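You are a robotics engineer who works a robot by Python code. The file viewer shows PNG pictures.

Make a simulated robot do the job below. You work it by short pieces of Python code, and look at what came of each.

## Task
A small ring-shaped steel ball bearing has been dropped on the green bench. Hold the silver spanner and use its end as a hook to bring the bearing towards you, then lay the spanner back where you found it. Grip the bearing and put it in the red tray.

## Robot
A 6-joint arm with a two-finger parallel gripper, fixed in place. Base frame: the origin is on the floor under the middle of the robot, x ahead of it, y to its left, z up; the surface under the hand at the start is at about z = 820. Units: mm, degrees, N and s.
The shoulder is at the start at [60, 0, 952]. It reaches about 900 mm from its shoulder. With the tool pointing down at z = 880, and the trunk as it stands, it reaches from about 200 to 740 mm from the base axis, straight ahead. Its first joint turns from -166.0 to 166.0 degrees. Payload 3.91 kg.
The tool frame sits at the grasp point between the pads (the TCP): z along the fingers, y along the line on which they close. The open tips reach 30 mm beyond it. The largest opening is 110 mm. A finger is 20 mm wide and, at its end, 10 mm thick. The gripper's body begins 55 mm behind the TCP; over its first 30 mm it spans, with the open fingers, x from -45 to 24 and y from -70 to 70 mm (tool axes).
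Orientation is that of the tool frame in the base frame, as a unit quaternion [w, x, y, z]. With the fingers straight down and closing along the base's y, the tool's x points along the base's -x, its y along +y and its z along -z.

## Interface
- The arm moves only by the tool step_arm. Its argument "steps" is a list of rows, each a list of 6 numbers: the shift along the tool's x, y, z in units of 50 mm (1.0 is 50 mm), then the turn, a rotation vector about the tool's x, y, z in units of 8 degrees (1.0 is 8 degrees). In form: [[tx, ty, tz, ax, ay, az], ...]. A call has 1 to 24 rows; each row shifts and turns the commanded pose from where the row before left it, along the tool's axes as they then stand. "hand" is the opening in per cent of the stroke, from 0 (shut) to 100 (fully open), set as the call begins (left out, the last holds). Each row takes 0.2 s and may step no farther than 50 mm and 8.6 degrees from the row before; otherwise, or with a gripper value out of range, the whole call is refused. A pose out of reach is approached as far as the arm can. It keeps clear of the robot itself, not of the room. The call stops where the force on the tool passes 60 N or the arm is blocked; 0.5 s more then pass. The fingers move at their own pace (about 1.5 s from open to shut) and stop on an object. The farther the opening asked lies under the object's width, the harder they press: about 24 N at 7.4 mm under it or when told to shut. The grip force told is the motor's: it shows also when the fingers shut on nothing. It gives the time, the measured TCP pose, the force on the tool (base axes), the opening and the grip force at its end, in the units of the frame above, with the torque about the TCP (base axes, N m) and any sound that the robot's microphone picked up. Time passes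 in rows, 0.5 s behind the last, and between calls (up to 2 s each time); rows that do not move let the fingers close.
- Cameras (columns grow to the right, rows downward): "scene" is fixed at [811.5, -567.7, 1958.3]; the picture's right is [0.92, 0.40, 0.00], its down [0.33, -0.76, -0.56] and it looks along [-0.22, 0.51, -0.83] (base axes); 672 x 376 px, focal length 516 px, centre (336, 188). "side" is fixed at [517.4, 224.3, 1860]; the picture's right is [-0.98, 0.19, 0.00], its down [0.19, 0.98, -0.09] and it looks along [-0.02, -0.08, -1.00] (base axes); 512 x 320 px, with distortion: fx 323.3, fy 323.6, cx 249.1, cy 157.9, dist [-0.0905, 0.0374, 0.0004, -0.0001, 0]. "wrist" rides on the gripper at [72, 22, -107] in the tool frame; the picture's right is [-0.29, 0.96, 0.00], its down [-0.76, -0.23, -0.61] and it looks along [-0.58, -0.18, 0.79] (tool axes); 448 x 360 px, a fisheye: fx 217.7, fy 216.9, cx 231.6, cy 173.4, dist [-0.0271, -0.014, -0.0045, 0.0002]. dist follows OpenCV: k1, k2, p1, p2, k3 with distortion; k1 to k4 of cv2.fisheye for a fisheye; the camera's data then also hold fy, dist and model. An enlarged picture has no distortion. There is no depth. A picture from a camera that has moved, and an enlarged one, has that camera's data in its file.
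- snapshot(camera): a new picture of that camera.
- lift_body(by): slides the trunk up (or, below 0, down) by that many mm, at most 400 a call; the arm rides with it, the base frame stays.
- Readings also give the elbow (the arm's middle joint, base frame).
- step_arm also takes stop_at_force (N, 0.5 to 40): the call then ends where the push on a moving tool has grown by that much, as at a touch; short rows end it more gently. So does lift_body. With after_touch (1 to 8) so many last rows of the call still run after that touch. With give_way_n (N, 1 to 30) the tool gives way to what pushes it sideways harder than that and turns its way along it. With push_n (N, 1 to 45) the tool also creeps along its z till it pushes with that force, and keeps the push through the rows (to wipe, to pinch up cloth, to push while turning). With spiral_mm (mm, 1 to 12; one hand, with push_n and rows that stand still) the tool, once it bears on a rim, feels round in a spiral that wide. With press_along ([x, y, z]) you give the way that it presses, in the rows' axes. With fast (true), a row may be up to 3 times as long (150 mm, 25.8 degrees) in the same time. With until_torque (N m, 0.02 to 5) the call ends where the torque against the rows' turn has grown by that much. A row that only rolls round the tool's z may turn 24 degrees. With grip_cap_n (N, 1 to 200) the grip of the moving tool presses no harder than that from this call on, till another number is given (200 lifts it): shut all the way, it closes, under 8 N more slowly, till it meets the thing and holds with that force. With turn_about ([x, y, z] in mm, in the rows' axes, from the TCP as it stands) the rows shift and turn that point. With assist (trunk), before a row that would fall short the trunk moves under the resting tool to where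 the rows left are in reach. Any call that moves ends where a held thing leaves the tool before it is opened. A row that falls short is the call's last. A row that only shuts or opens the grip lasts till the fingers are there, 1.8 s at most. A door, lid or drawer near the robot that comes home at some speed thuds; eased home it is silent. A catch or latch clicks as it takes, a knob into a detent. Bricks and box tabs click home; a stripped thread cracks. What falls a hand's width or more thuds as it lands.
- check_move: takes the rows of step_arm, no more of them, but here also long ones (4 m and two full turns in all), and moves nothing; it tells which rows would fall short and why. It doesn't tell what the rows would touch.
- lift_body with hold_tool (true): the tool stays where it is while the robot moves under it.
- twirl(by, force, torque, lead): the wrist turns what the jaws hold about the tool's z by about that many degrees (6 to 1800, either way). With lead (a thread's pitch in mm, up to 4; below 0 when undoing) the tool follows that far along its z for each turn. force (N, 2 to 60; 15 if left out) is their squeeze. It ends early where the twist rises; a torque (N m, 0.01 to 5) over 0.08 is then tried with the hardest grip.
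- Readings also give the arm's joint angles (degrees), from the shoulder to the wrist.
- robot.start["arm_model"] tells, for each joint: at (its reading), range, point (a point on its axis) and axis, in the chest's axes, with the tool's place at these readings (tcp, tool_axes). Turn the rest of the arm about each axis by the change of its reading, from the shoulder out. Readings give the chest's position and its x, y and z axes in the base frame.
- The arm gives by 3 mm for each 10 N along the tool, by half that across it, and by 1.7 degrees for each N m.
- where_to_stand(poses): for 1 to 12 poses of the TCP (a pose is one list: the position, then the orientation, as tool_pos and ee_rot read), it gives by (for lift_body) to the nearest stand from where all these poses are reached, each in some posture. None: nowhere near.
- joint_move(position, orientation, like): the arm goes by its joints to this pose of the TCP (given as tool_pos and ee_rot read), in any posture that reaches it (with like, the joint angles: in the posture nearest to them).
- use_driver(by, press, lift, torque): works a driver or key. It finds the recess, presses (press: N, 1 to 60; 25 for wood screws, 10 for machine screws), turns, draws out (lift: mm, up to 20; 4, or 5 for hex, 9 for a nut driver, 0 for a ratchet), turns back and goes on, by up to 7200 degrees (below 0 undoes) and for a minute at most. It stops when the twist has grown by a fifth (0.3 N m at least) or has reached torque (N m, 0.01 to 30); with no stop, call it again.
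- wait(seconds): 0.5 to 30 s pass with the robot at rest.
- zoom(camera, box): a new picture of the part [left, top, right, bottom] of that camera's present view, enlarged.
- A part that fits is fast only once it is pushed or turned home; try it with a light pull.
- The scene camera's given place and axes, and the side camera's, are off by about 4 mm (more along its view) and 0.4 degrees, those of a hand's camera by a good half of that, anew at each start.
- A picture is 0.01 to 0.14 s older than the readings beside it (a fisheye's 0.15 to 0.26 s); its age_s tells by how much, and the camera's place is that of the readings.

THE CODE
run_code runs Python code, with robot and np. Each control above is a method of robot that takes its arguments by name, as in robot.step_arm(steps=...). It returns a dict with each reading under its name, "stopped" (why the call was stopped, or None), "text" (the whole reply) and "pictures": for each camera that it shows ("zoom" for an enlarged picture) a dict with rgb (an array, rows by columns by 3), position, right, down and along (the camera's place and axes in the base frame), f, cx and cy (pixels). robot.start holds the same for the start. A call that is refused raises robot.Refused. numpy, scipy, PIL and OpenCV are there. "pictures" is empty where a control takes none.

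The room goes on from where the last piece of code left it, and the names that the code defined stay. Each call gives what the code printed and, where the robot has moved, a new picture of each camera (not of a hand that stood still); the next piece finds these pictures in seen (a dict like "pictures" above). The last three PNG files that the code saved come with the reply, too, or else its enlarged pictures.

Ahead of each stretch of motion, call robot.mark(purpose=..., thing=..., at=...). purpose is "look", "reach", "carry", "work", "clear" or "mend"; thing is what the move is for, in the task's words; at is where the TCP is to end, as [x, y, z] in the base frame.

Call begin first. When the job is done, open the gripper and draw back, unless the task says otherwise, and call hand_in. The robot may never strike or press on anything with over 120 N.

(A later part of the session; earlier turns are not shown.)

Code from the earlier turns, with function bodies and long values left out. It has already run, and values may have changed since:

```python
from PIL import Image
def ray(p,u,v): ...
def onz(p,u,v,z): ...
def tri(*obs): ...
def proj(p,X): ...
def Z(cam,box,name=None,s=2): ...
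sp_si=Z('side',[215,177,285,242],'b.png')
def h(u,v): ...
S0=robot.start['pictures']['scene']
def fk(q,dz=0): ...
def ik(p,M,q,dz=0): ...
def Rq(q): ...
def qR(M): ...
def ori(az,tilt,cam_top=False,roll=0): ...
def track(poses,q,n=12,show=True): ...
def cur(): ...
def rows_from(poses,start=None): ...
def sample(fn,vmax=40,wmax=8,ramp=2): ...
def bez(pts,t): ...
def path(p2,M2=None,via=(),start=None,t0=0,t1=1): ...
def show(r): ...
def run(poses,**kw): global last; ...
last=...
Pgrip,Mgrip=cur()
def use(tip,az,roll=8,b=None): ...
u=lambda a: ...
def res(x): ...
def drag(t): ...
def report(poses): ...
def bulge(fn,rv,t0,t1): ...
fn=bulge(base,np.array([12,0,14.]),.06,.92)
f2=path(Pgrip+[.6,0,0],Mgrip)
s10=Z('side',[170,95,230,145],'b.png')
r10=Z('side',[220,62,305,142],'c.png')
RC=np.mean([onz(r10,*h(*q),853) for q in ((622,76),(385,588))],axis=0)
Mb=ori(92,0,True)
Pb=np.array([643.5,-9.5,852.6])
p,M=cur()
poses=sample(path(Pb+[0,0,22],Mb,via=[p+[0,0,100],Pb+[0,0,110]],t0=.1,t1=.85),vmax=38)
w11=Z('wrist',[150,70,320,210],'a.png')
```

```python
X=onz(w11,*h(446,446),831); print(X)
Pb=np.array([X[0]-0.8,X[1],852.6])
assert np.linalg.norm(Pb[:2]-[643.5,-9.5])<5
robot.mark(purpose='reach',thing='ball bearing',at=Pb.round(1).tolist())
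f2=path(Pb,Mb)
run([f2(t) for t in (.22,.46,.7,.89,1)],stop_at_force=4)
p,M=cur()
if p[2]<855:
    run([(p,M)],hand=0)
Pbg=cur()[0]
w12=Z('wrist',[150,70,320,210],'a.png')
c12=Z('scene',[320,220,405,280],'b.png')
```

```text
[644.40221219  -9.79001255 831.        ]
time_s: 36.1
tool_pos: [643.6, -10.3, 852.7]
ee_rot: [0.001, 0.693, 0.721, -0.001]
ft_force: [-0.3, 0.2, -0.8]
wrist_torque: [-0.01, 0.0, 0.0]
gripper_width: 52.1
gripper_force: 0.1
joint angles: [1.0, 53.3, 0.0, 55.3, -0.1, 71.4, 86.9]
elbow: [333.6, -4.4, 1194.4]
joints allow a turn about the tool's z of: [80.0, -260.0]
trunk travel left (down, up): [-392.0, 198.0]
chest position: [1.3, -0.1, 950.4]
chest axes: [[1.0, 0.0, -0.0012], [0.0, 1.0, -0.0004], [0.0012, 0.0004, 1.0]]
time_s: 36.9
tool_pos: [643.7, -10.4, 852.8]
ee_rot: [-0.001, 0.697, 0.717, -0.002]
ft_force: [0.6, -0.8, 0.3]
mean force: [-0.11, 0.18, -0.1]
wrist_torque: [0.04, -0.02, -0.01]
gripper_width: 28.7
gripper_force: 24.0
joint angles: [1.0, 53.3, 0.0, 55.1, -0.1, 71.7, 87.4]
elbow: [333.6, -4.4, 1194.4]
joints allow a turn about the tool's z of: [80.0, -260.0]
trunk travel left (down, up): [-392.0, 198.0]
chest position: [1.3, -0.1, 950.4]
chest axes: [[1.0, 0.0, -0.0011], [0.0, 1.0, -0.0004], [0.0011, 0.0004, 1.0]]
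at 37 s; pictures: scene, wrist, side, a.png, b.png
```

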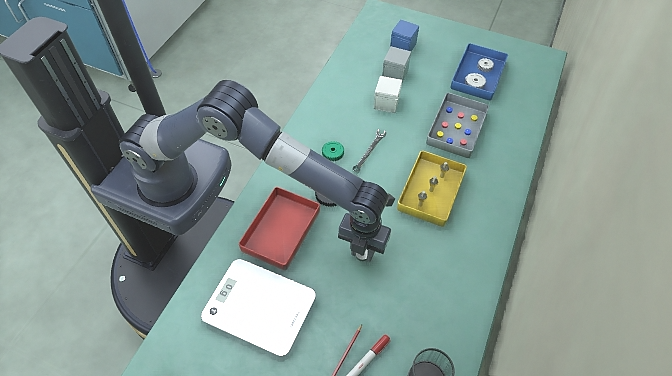

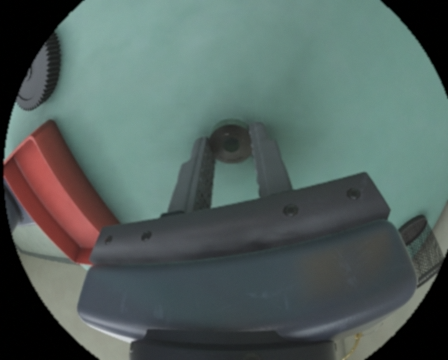

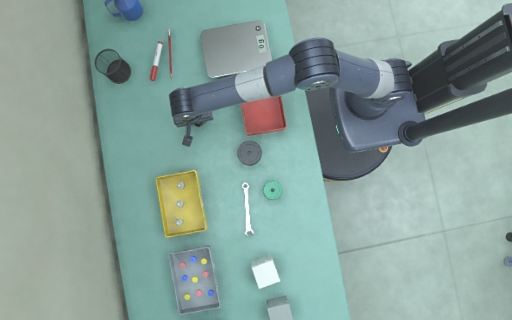

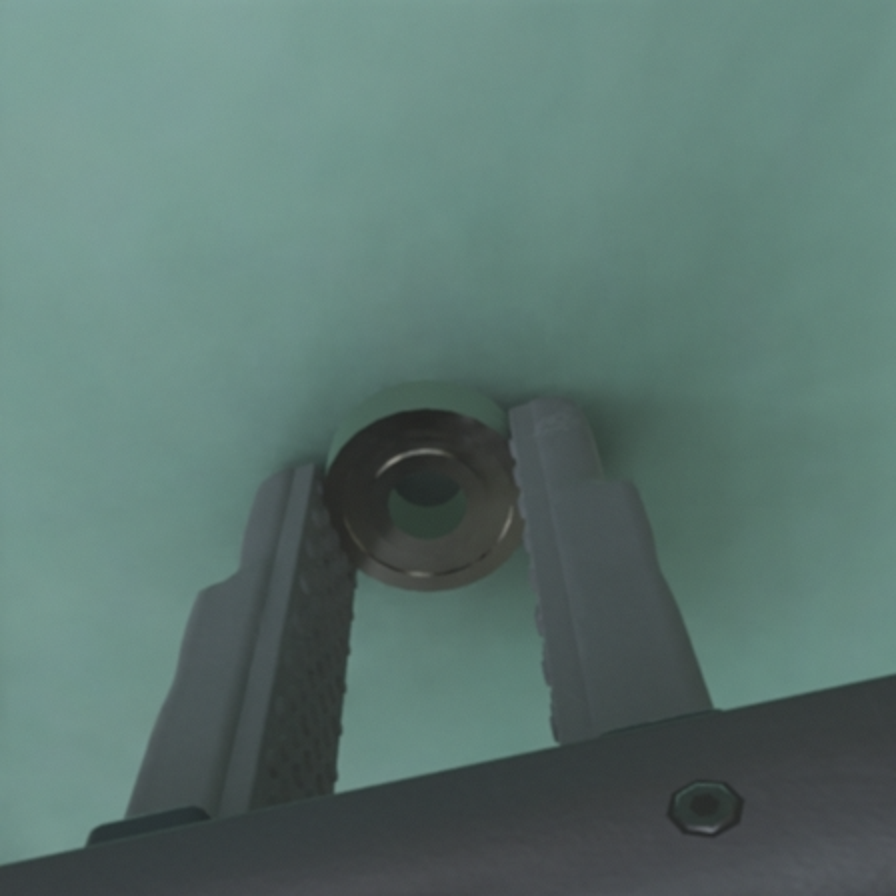

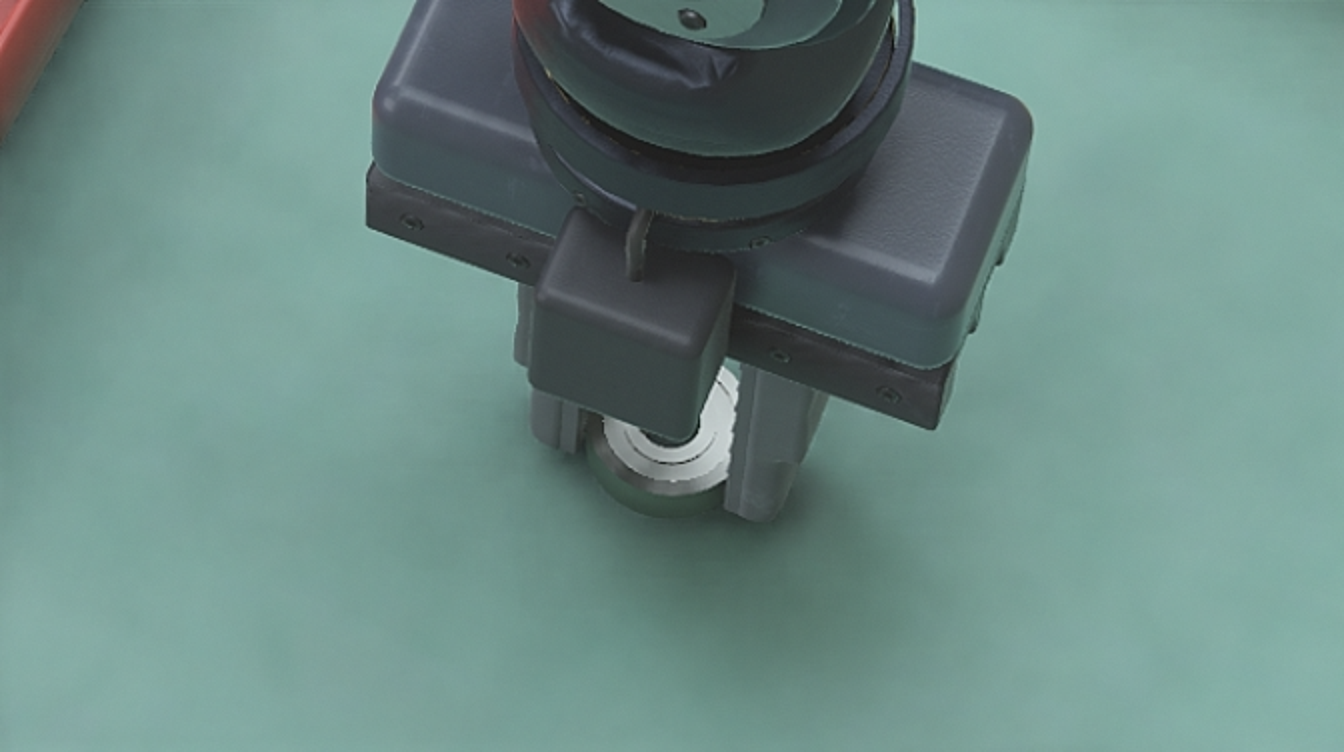

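```python
p,M=cur()
Pt=np.array([430.5,-26,855.5])
robot.mark(purpose='carry',thing='ball bearing',at=Pt.tolist())
poses=sample(path(Pt+[0,0,12],M,via=[p+[0,0,95],Pt+[0,0,112]]),vmax=32)
print(np.array([a for a,b in poses]).round())
run(poses)
if not last['stopped'] and last['gripper_width']>25:
    run([(Pt+[0,0,z],M) for z in (8.5,5.5,3.5,2.2,1.2,.2,-.8,-1.8,-2.8,-3.8,-4.8,-5.8)],stop_at_force=2.5)
w13=Z('wrist',[150,70,320,210],'a.png')
c13=Z('scene',[230,185,330,275],'b.png')
```

```text
[[643. -10. 862.]
 [637. -11. 881.]
 [619. -12. 903.]
 [595. -14. 918.]
 [568. -16. 928.]
 [539. -18. 933.]
 [511. -20. 933.]
 [482. -22. 928.]
 [456. -24. 916.]
 [437. -26. 895.]
 [431. -26. 877.]
 [430. -26. 868.]]
time_s: 39.8
tool_pos: [430.9, -26.5, 866.9]
ee_rot: [0.0, 0.697, 0.717, -0.002]
ft_force: [0.3, 0.8, -1.1]
wrist_torque: [0.01, 0.02, 0.0]
gripper_width: 28.6
gripper_force: 24.3
joint angles: [4.1, 23.8, 0.0, 102.8, -0.1, 53.4, 84.4]
elbow: [179.4, -8.0, 1297.8]
joints allow a turn about the tool's z of: [80.0, -250.0]
trunk travel left (down, up): [-392.0, 198.0]
chest position: [0.7, -0.1, 950.4]
chest axes: [[1.0, 0.0, -0.0005], [0.0, 1.0, -0.0004], [0.0005, 0.0004, 1.0]]
time_s: 41.8
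tool_pos: [430.0, -25.6, 856.7]
ee_rot: [0.0, 0.697, 0.717, -0.002]
ft_force: [1.1, -0.2, 2.1]
wrist_torque: [-0.02, 0.03, -0.01]
gripper_width: 28.6
gripper_force: 24.4
joint angles: [3.9, 24.9, 0.0, 103.6, -0.1, 51.6, 84.5]
elbow: [187.7, -10.5, 1293.7]
joints allow a turn about the tool's z of: [80.0, -250.0]
trunk travel left (down, up): [-392.0, 198.0]
chest position: [0.7, -0.1, 950.4]
chest axes: [[1.0, 0.0, -0.0005], [0.0, 1.0, -0.0004], [0.0005, 0.0004, 1.0]]
stopped in row 8: the force on the tool changed by as much as was asked; the commanded pose now lies on the row's line, as far along as the tool got
at 42 s; pictures: scene, wrist, side, a.png, b.png
```

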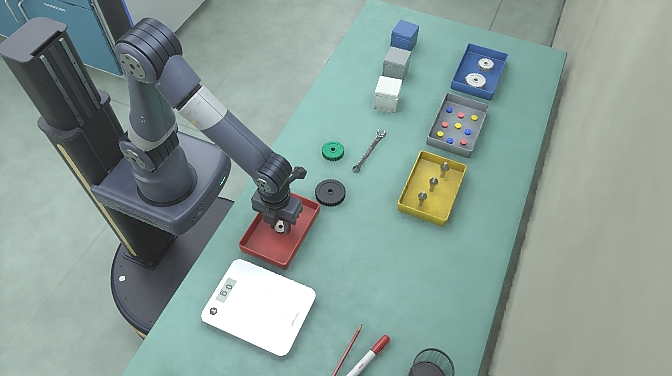

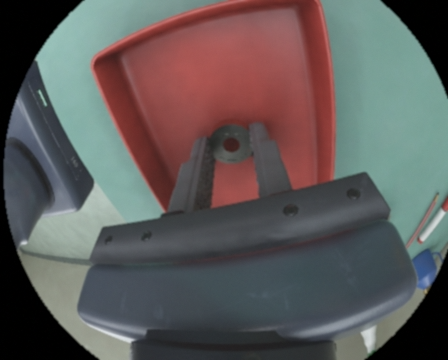

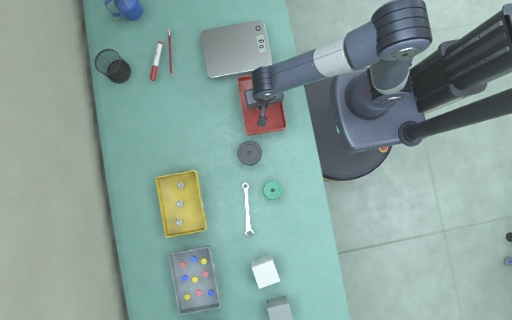

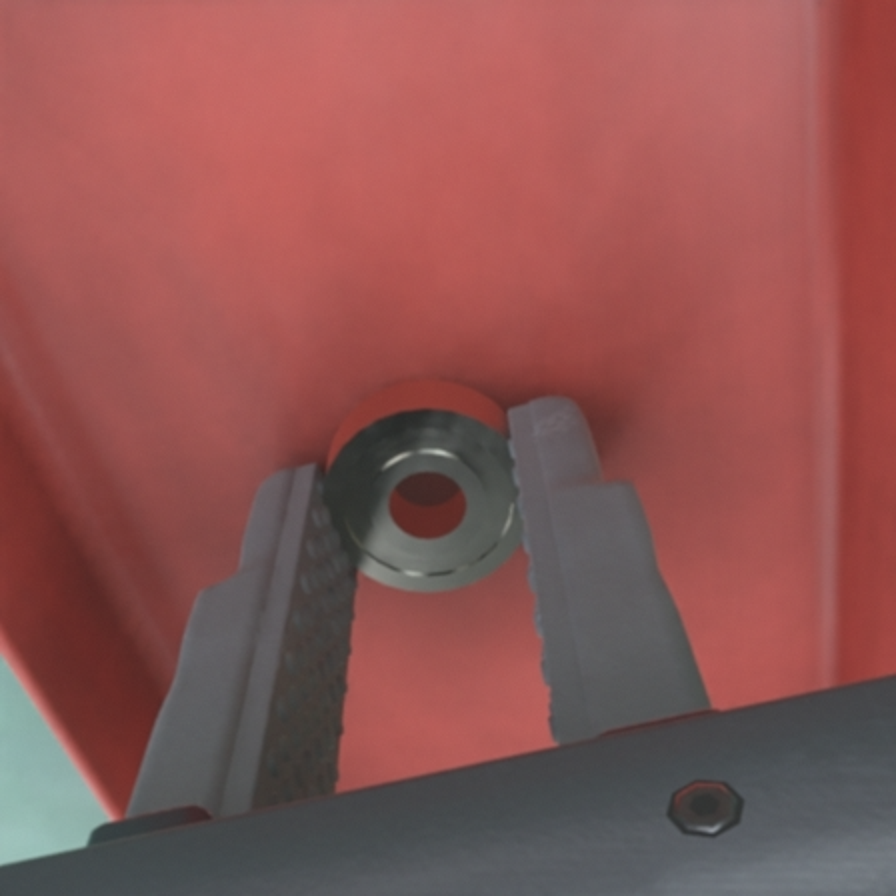

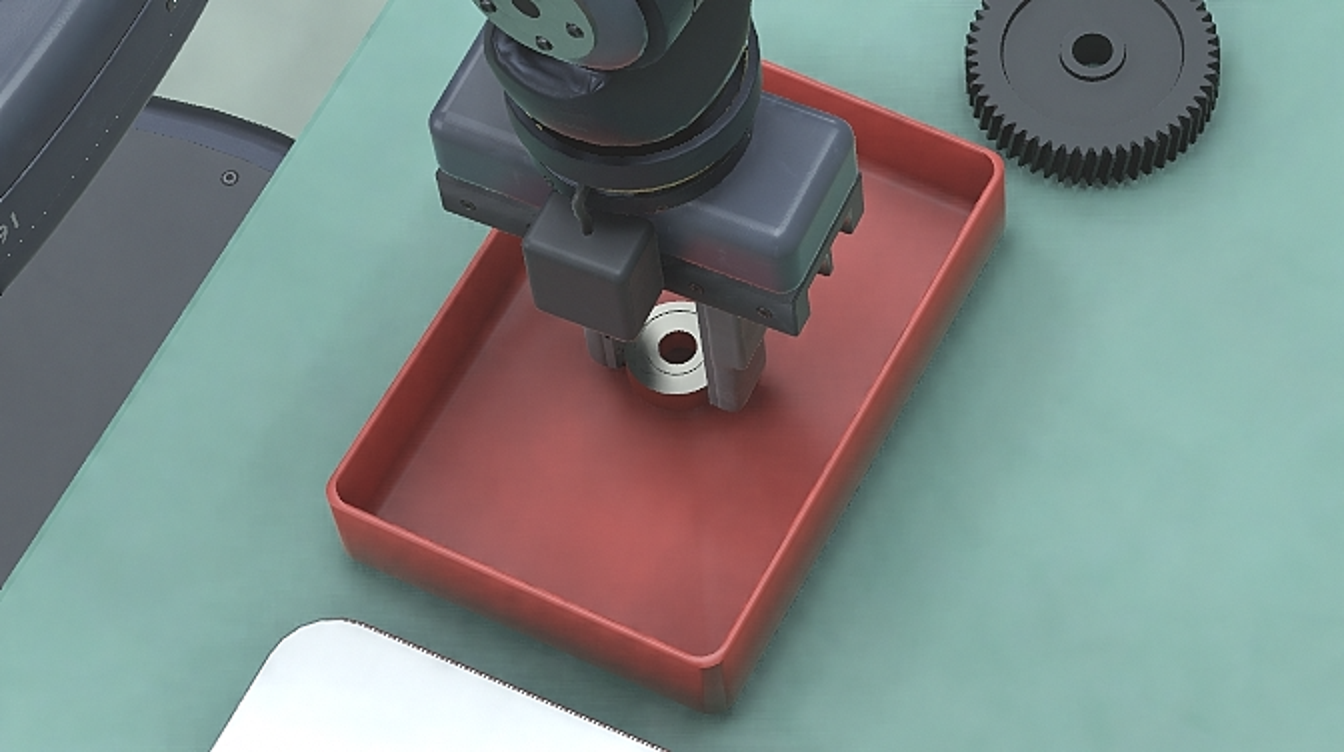

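```python
p,M=cur()
robot.mark(purpose='clear',thing='ball bearing',at=(p+[0,0,160]).round(1).tolist())
run([(p,M)]*3+sample(path(p+[0,0,160],M),vmax=38),hand=55)
c14=Z('scene',[225,110,425,280],'a.png')
s14=Z('side',[215,177,285,242])
Image.fromarray(np.hstack([sp_si['rgb'],s14['rgb']])).save('b.png')
sc=robot.snapshot(camera='scene')['pictures']['scene']; si=robot.snapshot(camera='side')['pictures']['side']
top=np.hstack([S0['rgb'],sc['rgb']]); bot=np.hstack([robot.start['pictures']['side']['rgb'],si['rgb']])
bot=np.pad(bot,((0,0),(0,top.shape[1]-bot.shape[1]),(0,0)))
Image.fromarray(np.vstack([top,bot])).save('c.png')
```

```text
time_s: 45.3
tool_pos: [429.5, -28.2, 1015.5]
ee_rot: [-0.003, 0.697, 0.717, 0.001]
ft_force: [-0.4, 0.2, 0.0]
wrist_torque: [-0.03, 0.0, 0.0]
gripper_width: 61.0
gripper_force: 0.1
joint angles: [4.4, 12.1, 0.0, 88.9, 0.3, 79.2, 83.9]
elbow: [106.1, -6.4, 1313.7]
joints allow a turn about the tool's z of: [80.0, -250.0]
trunk travel left (down, up): [-392.0, 198.0]
chest position: [0.6, -0.1, 950.4]
chest axes: [[1.0, 0.0, -0.0004], [0.0, 1.0, -0.0004], [0.0004, 0.0004, 1.0]]
at 45 s; pictures: scene, wrist, side, a.png, b.png, c.png
```

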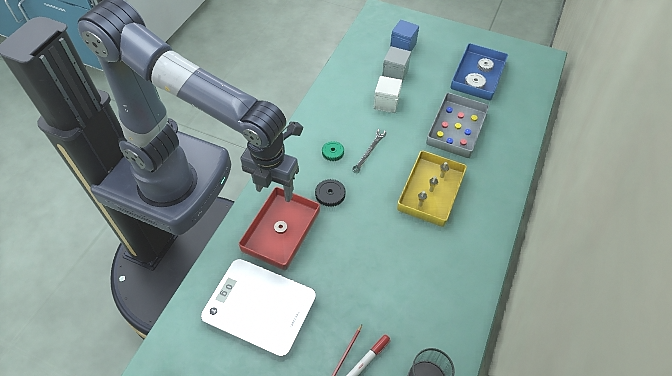

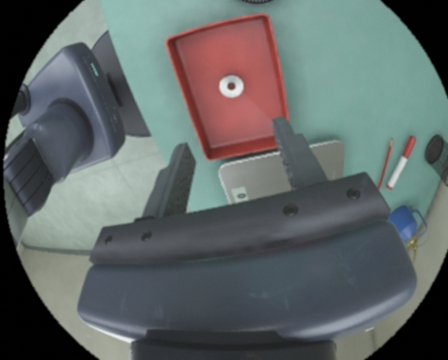

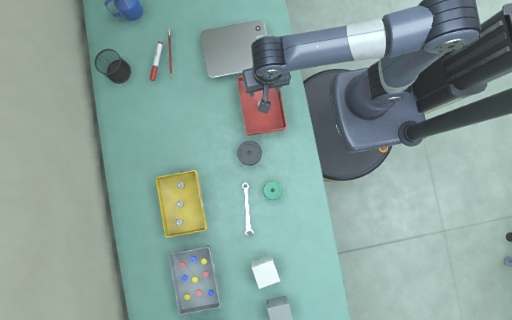

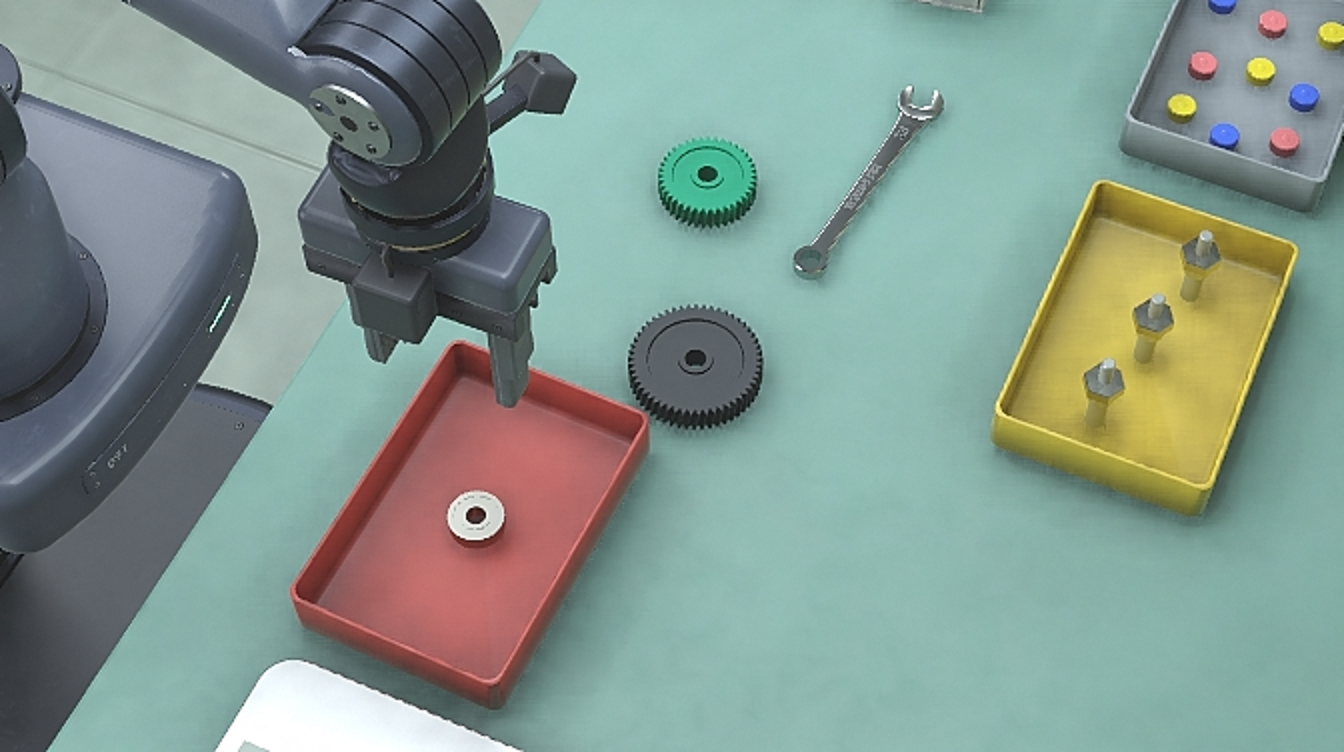

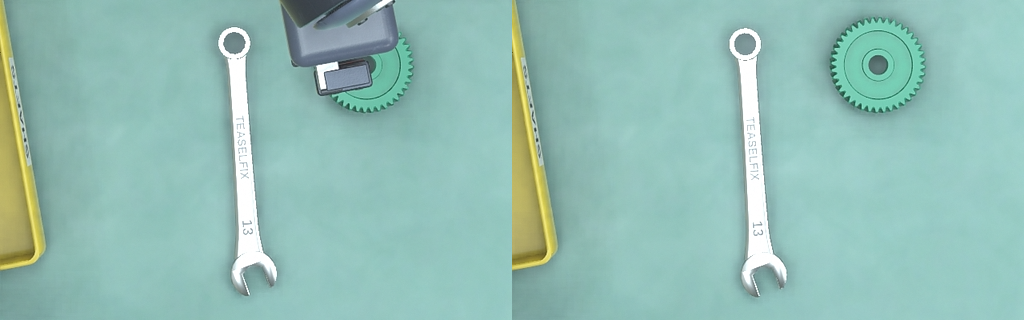

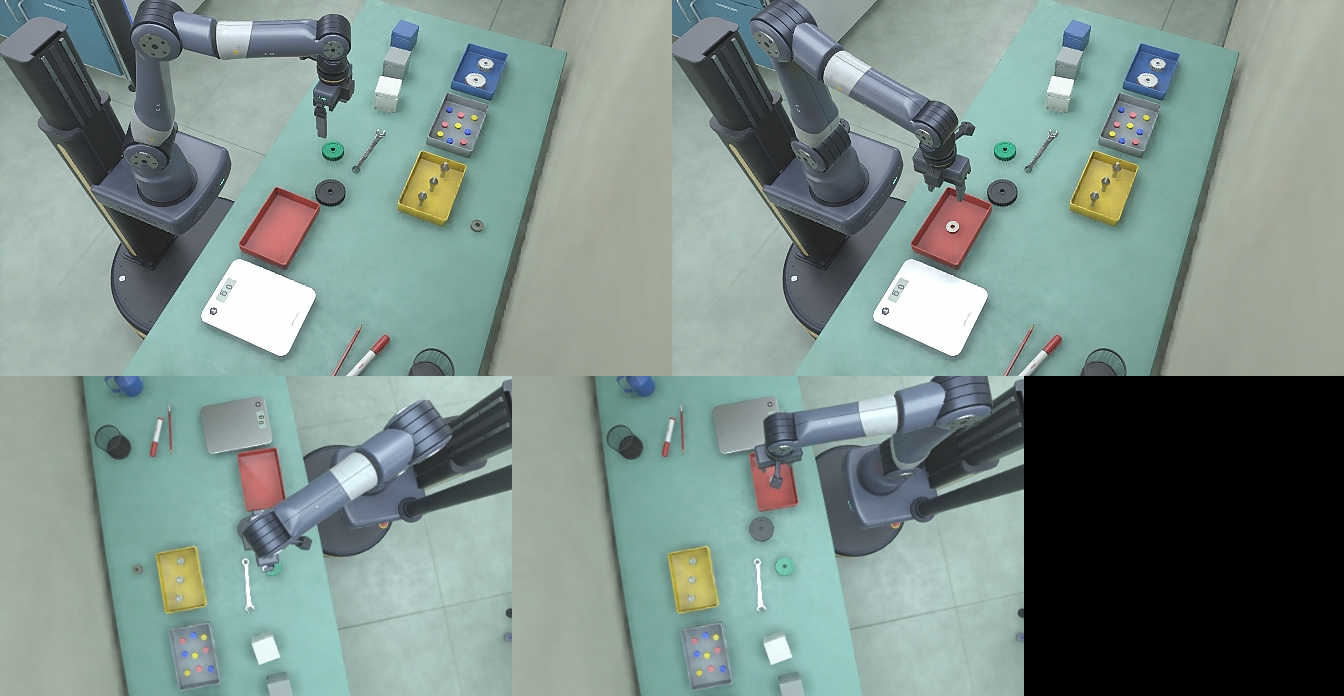

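Request:
hand_in()

```text
Handed in.
```

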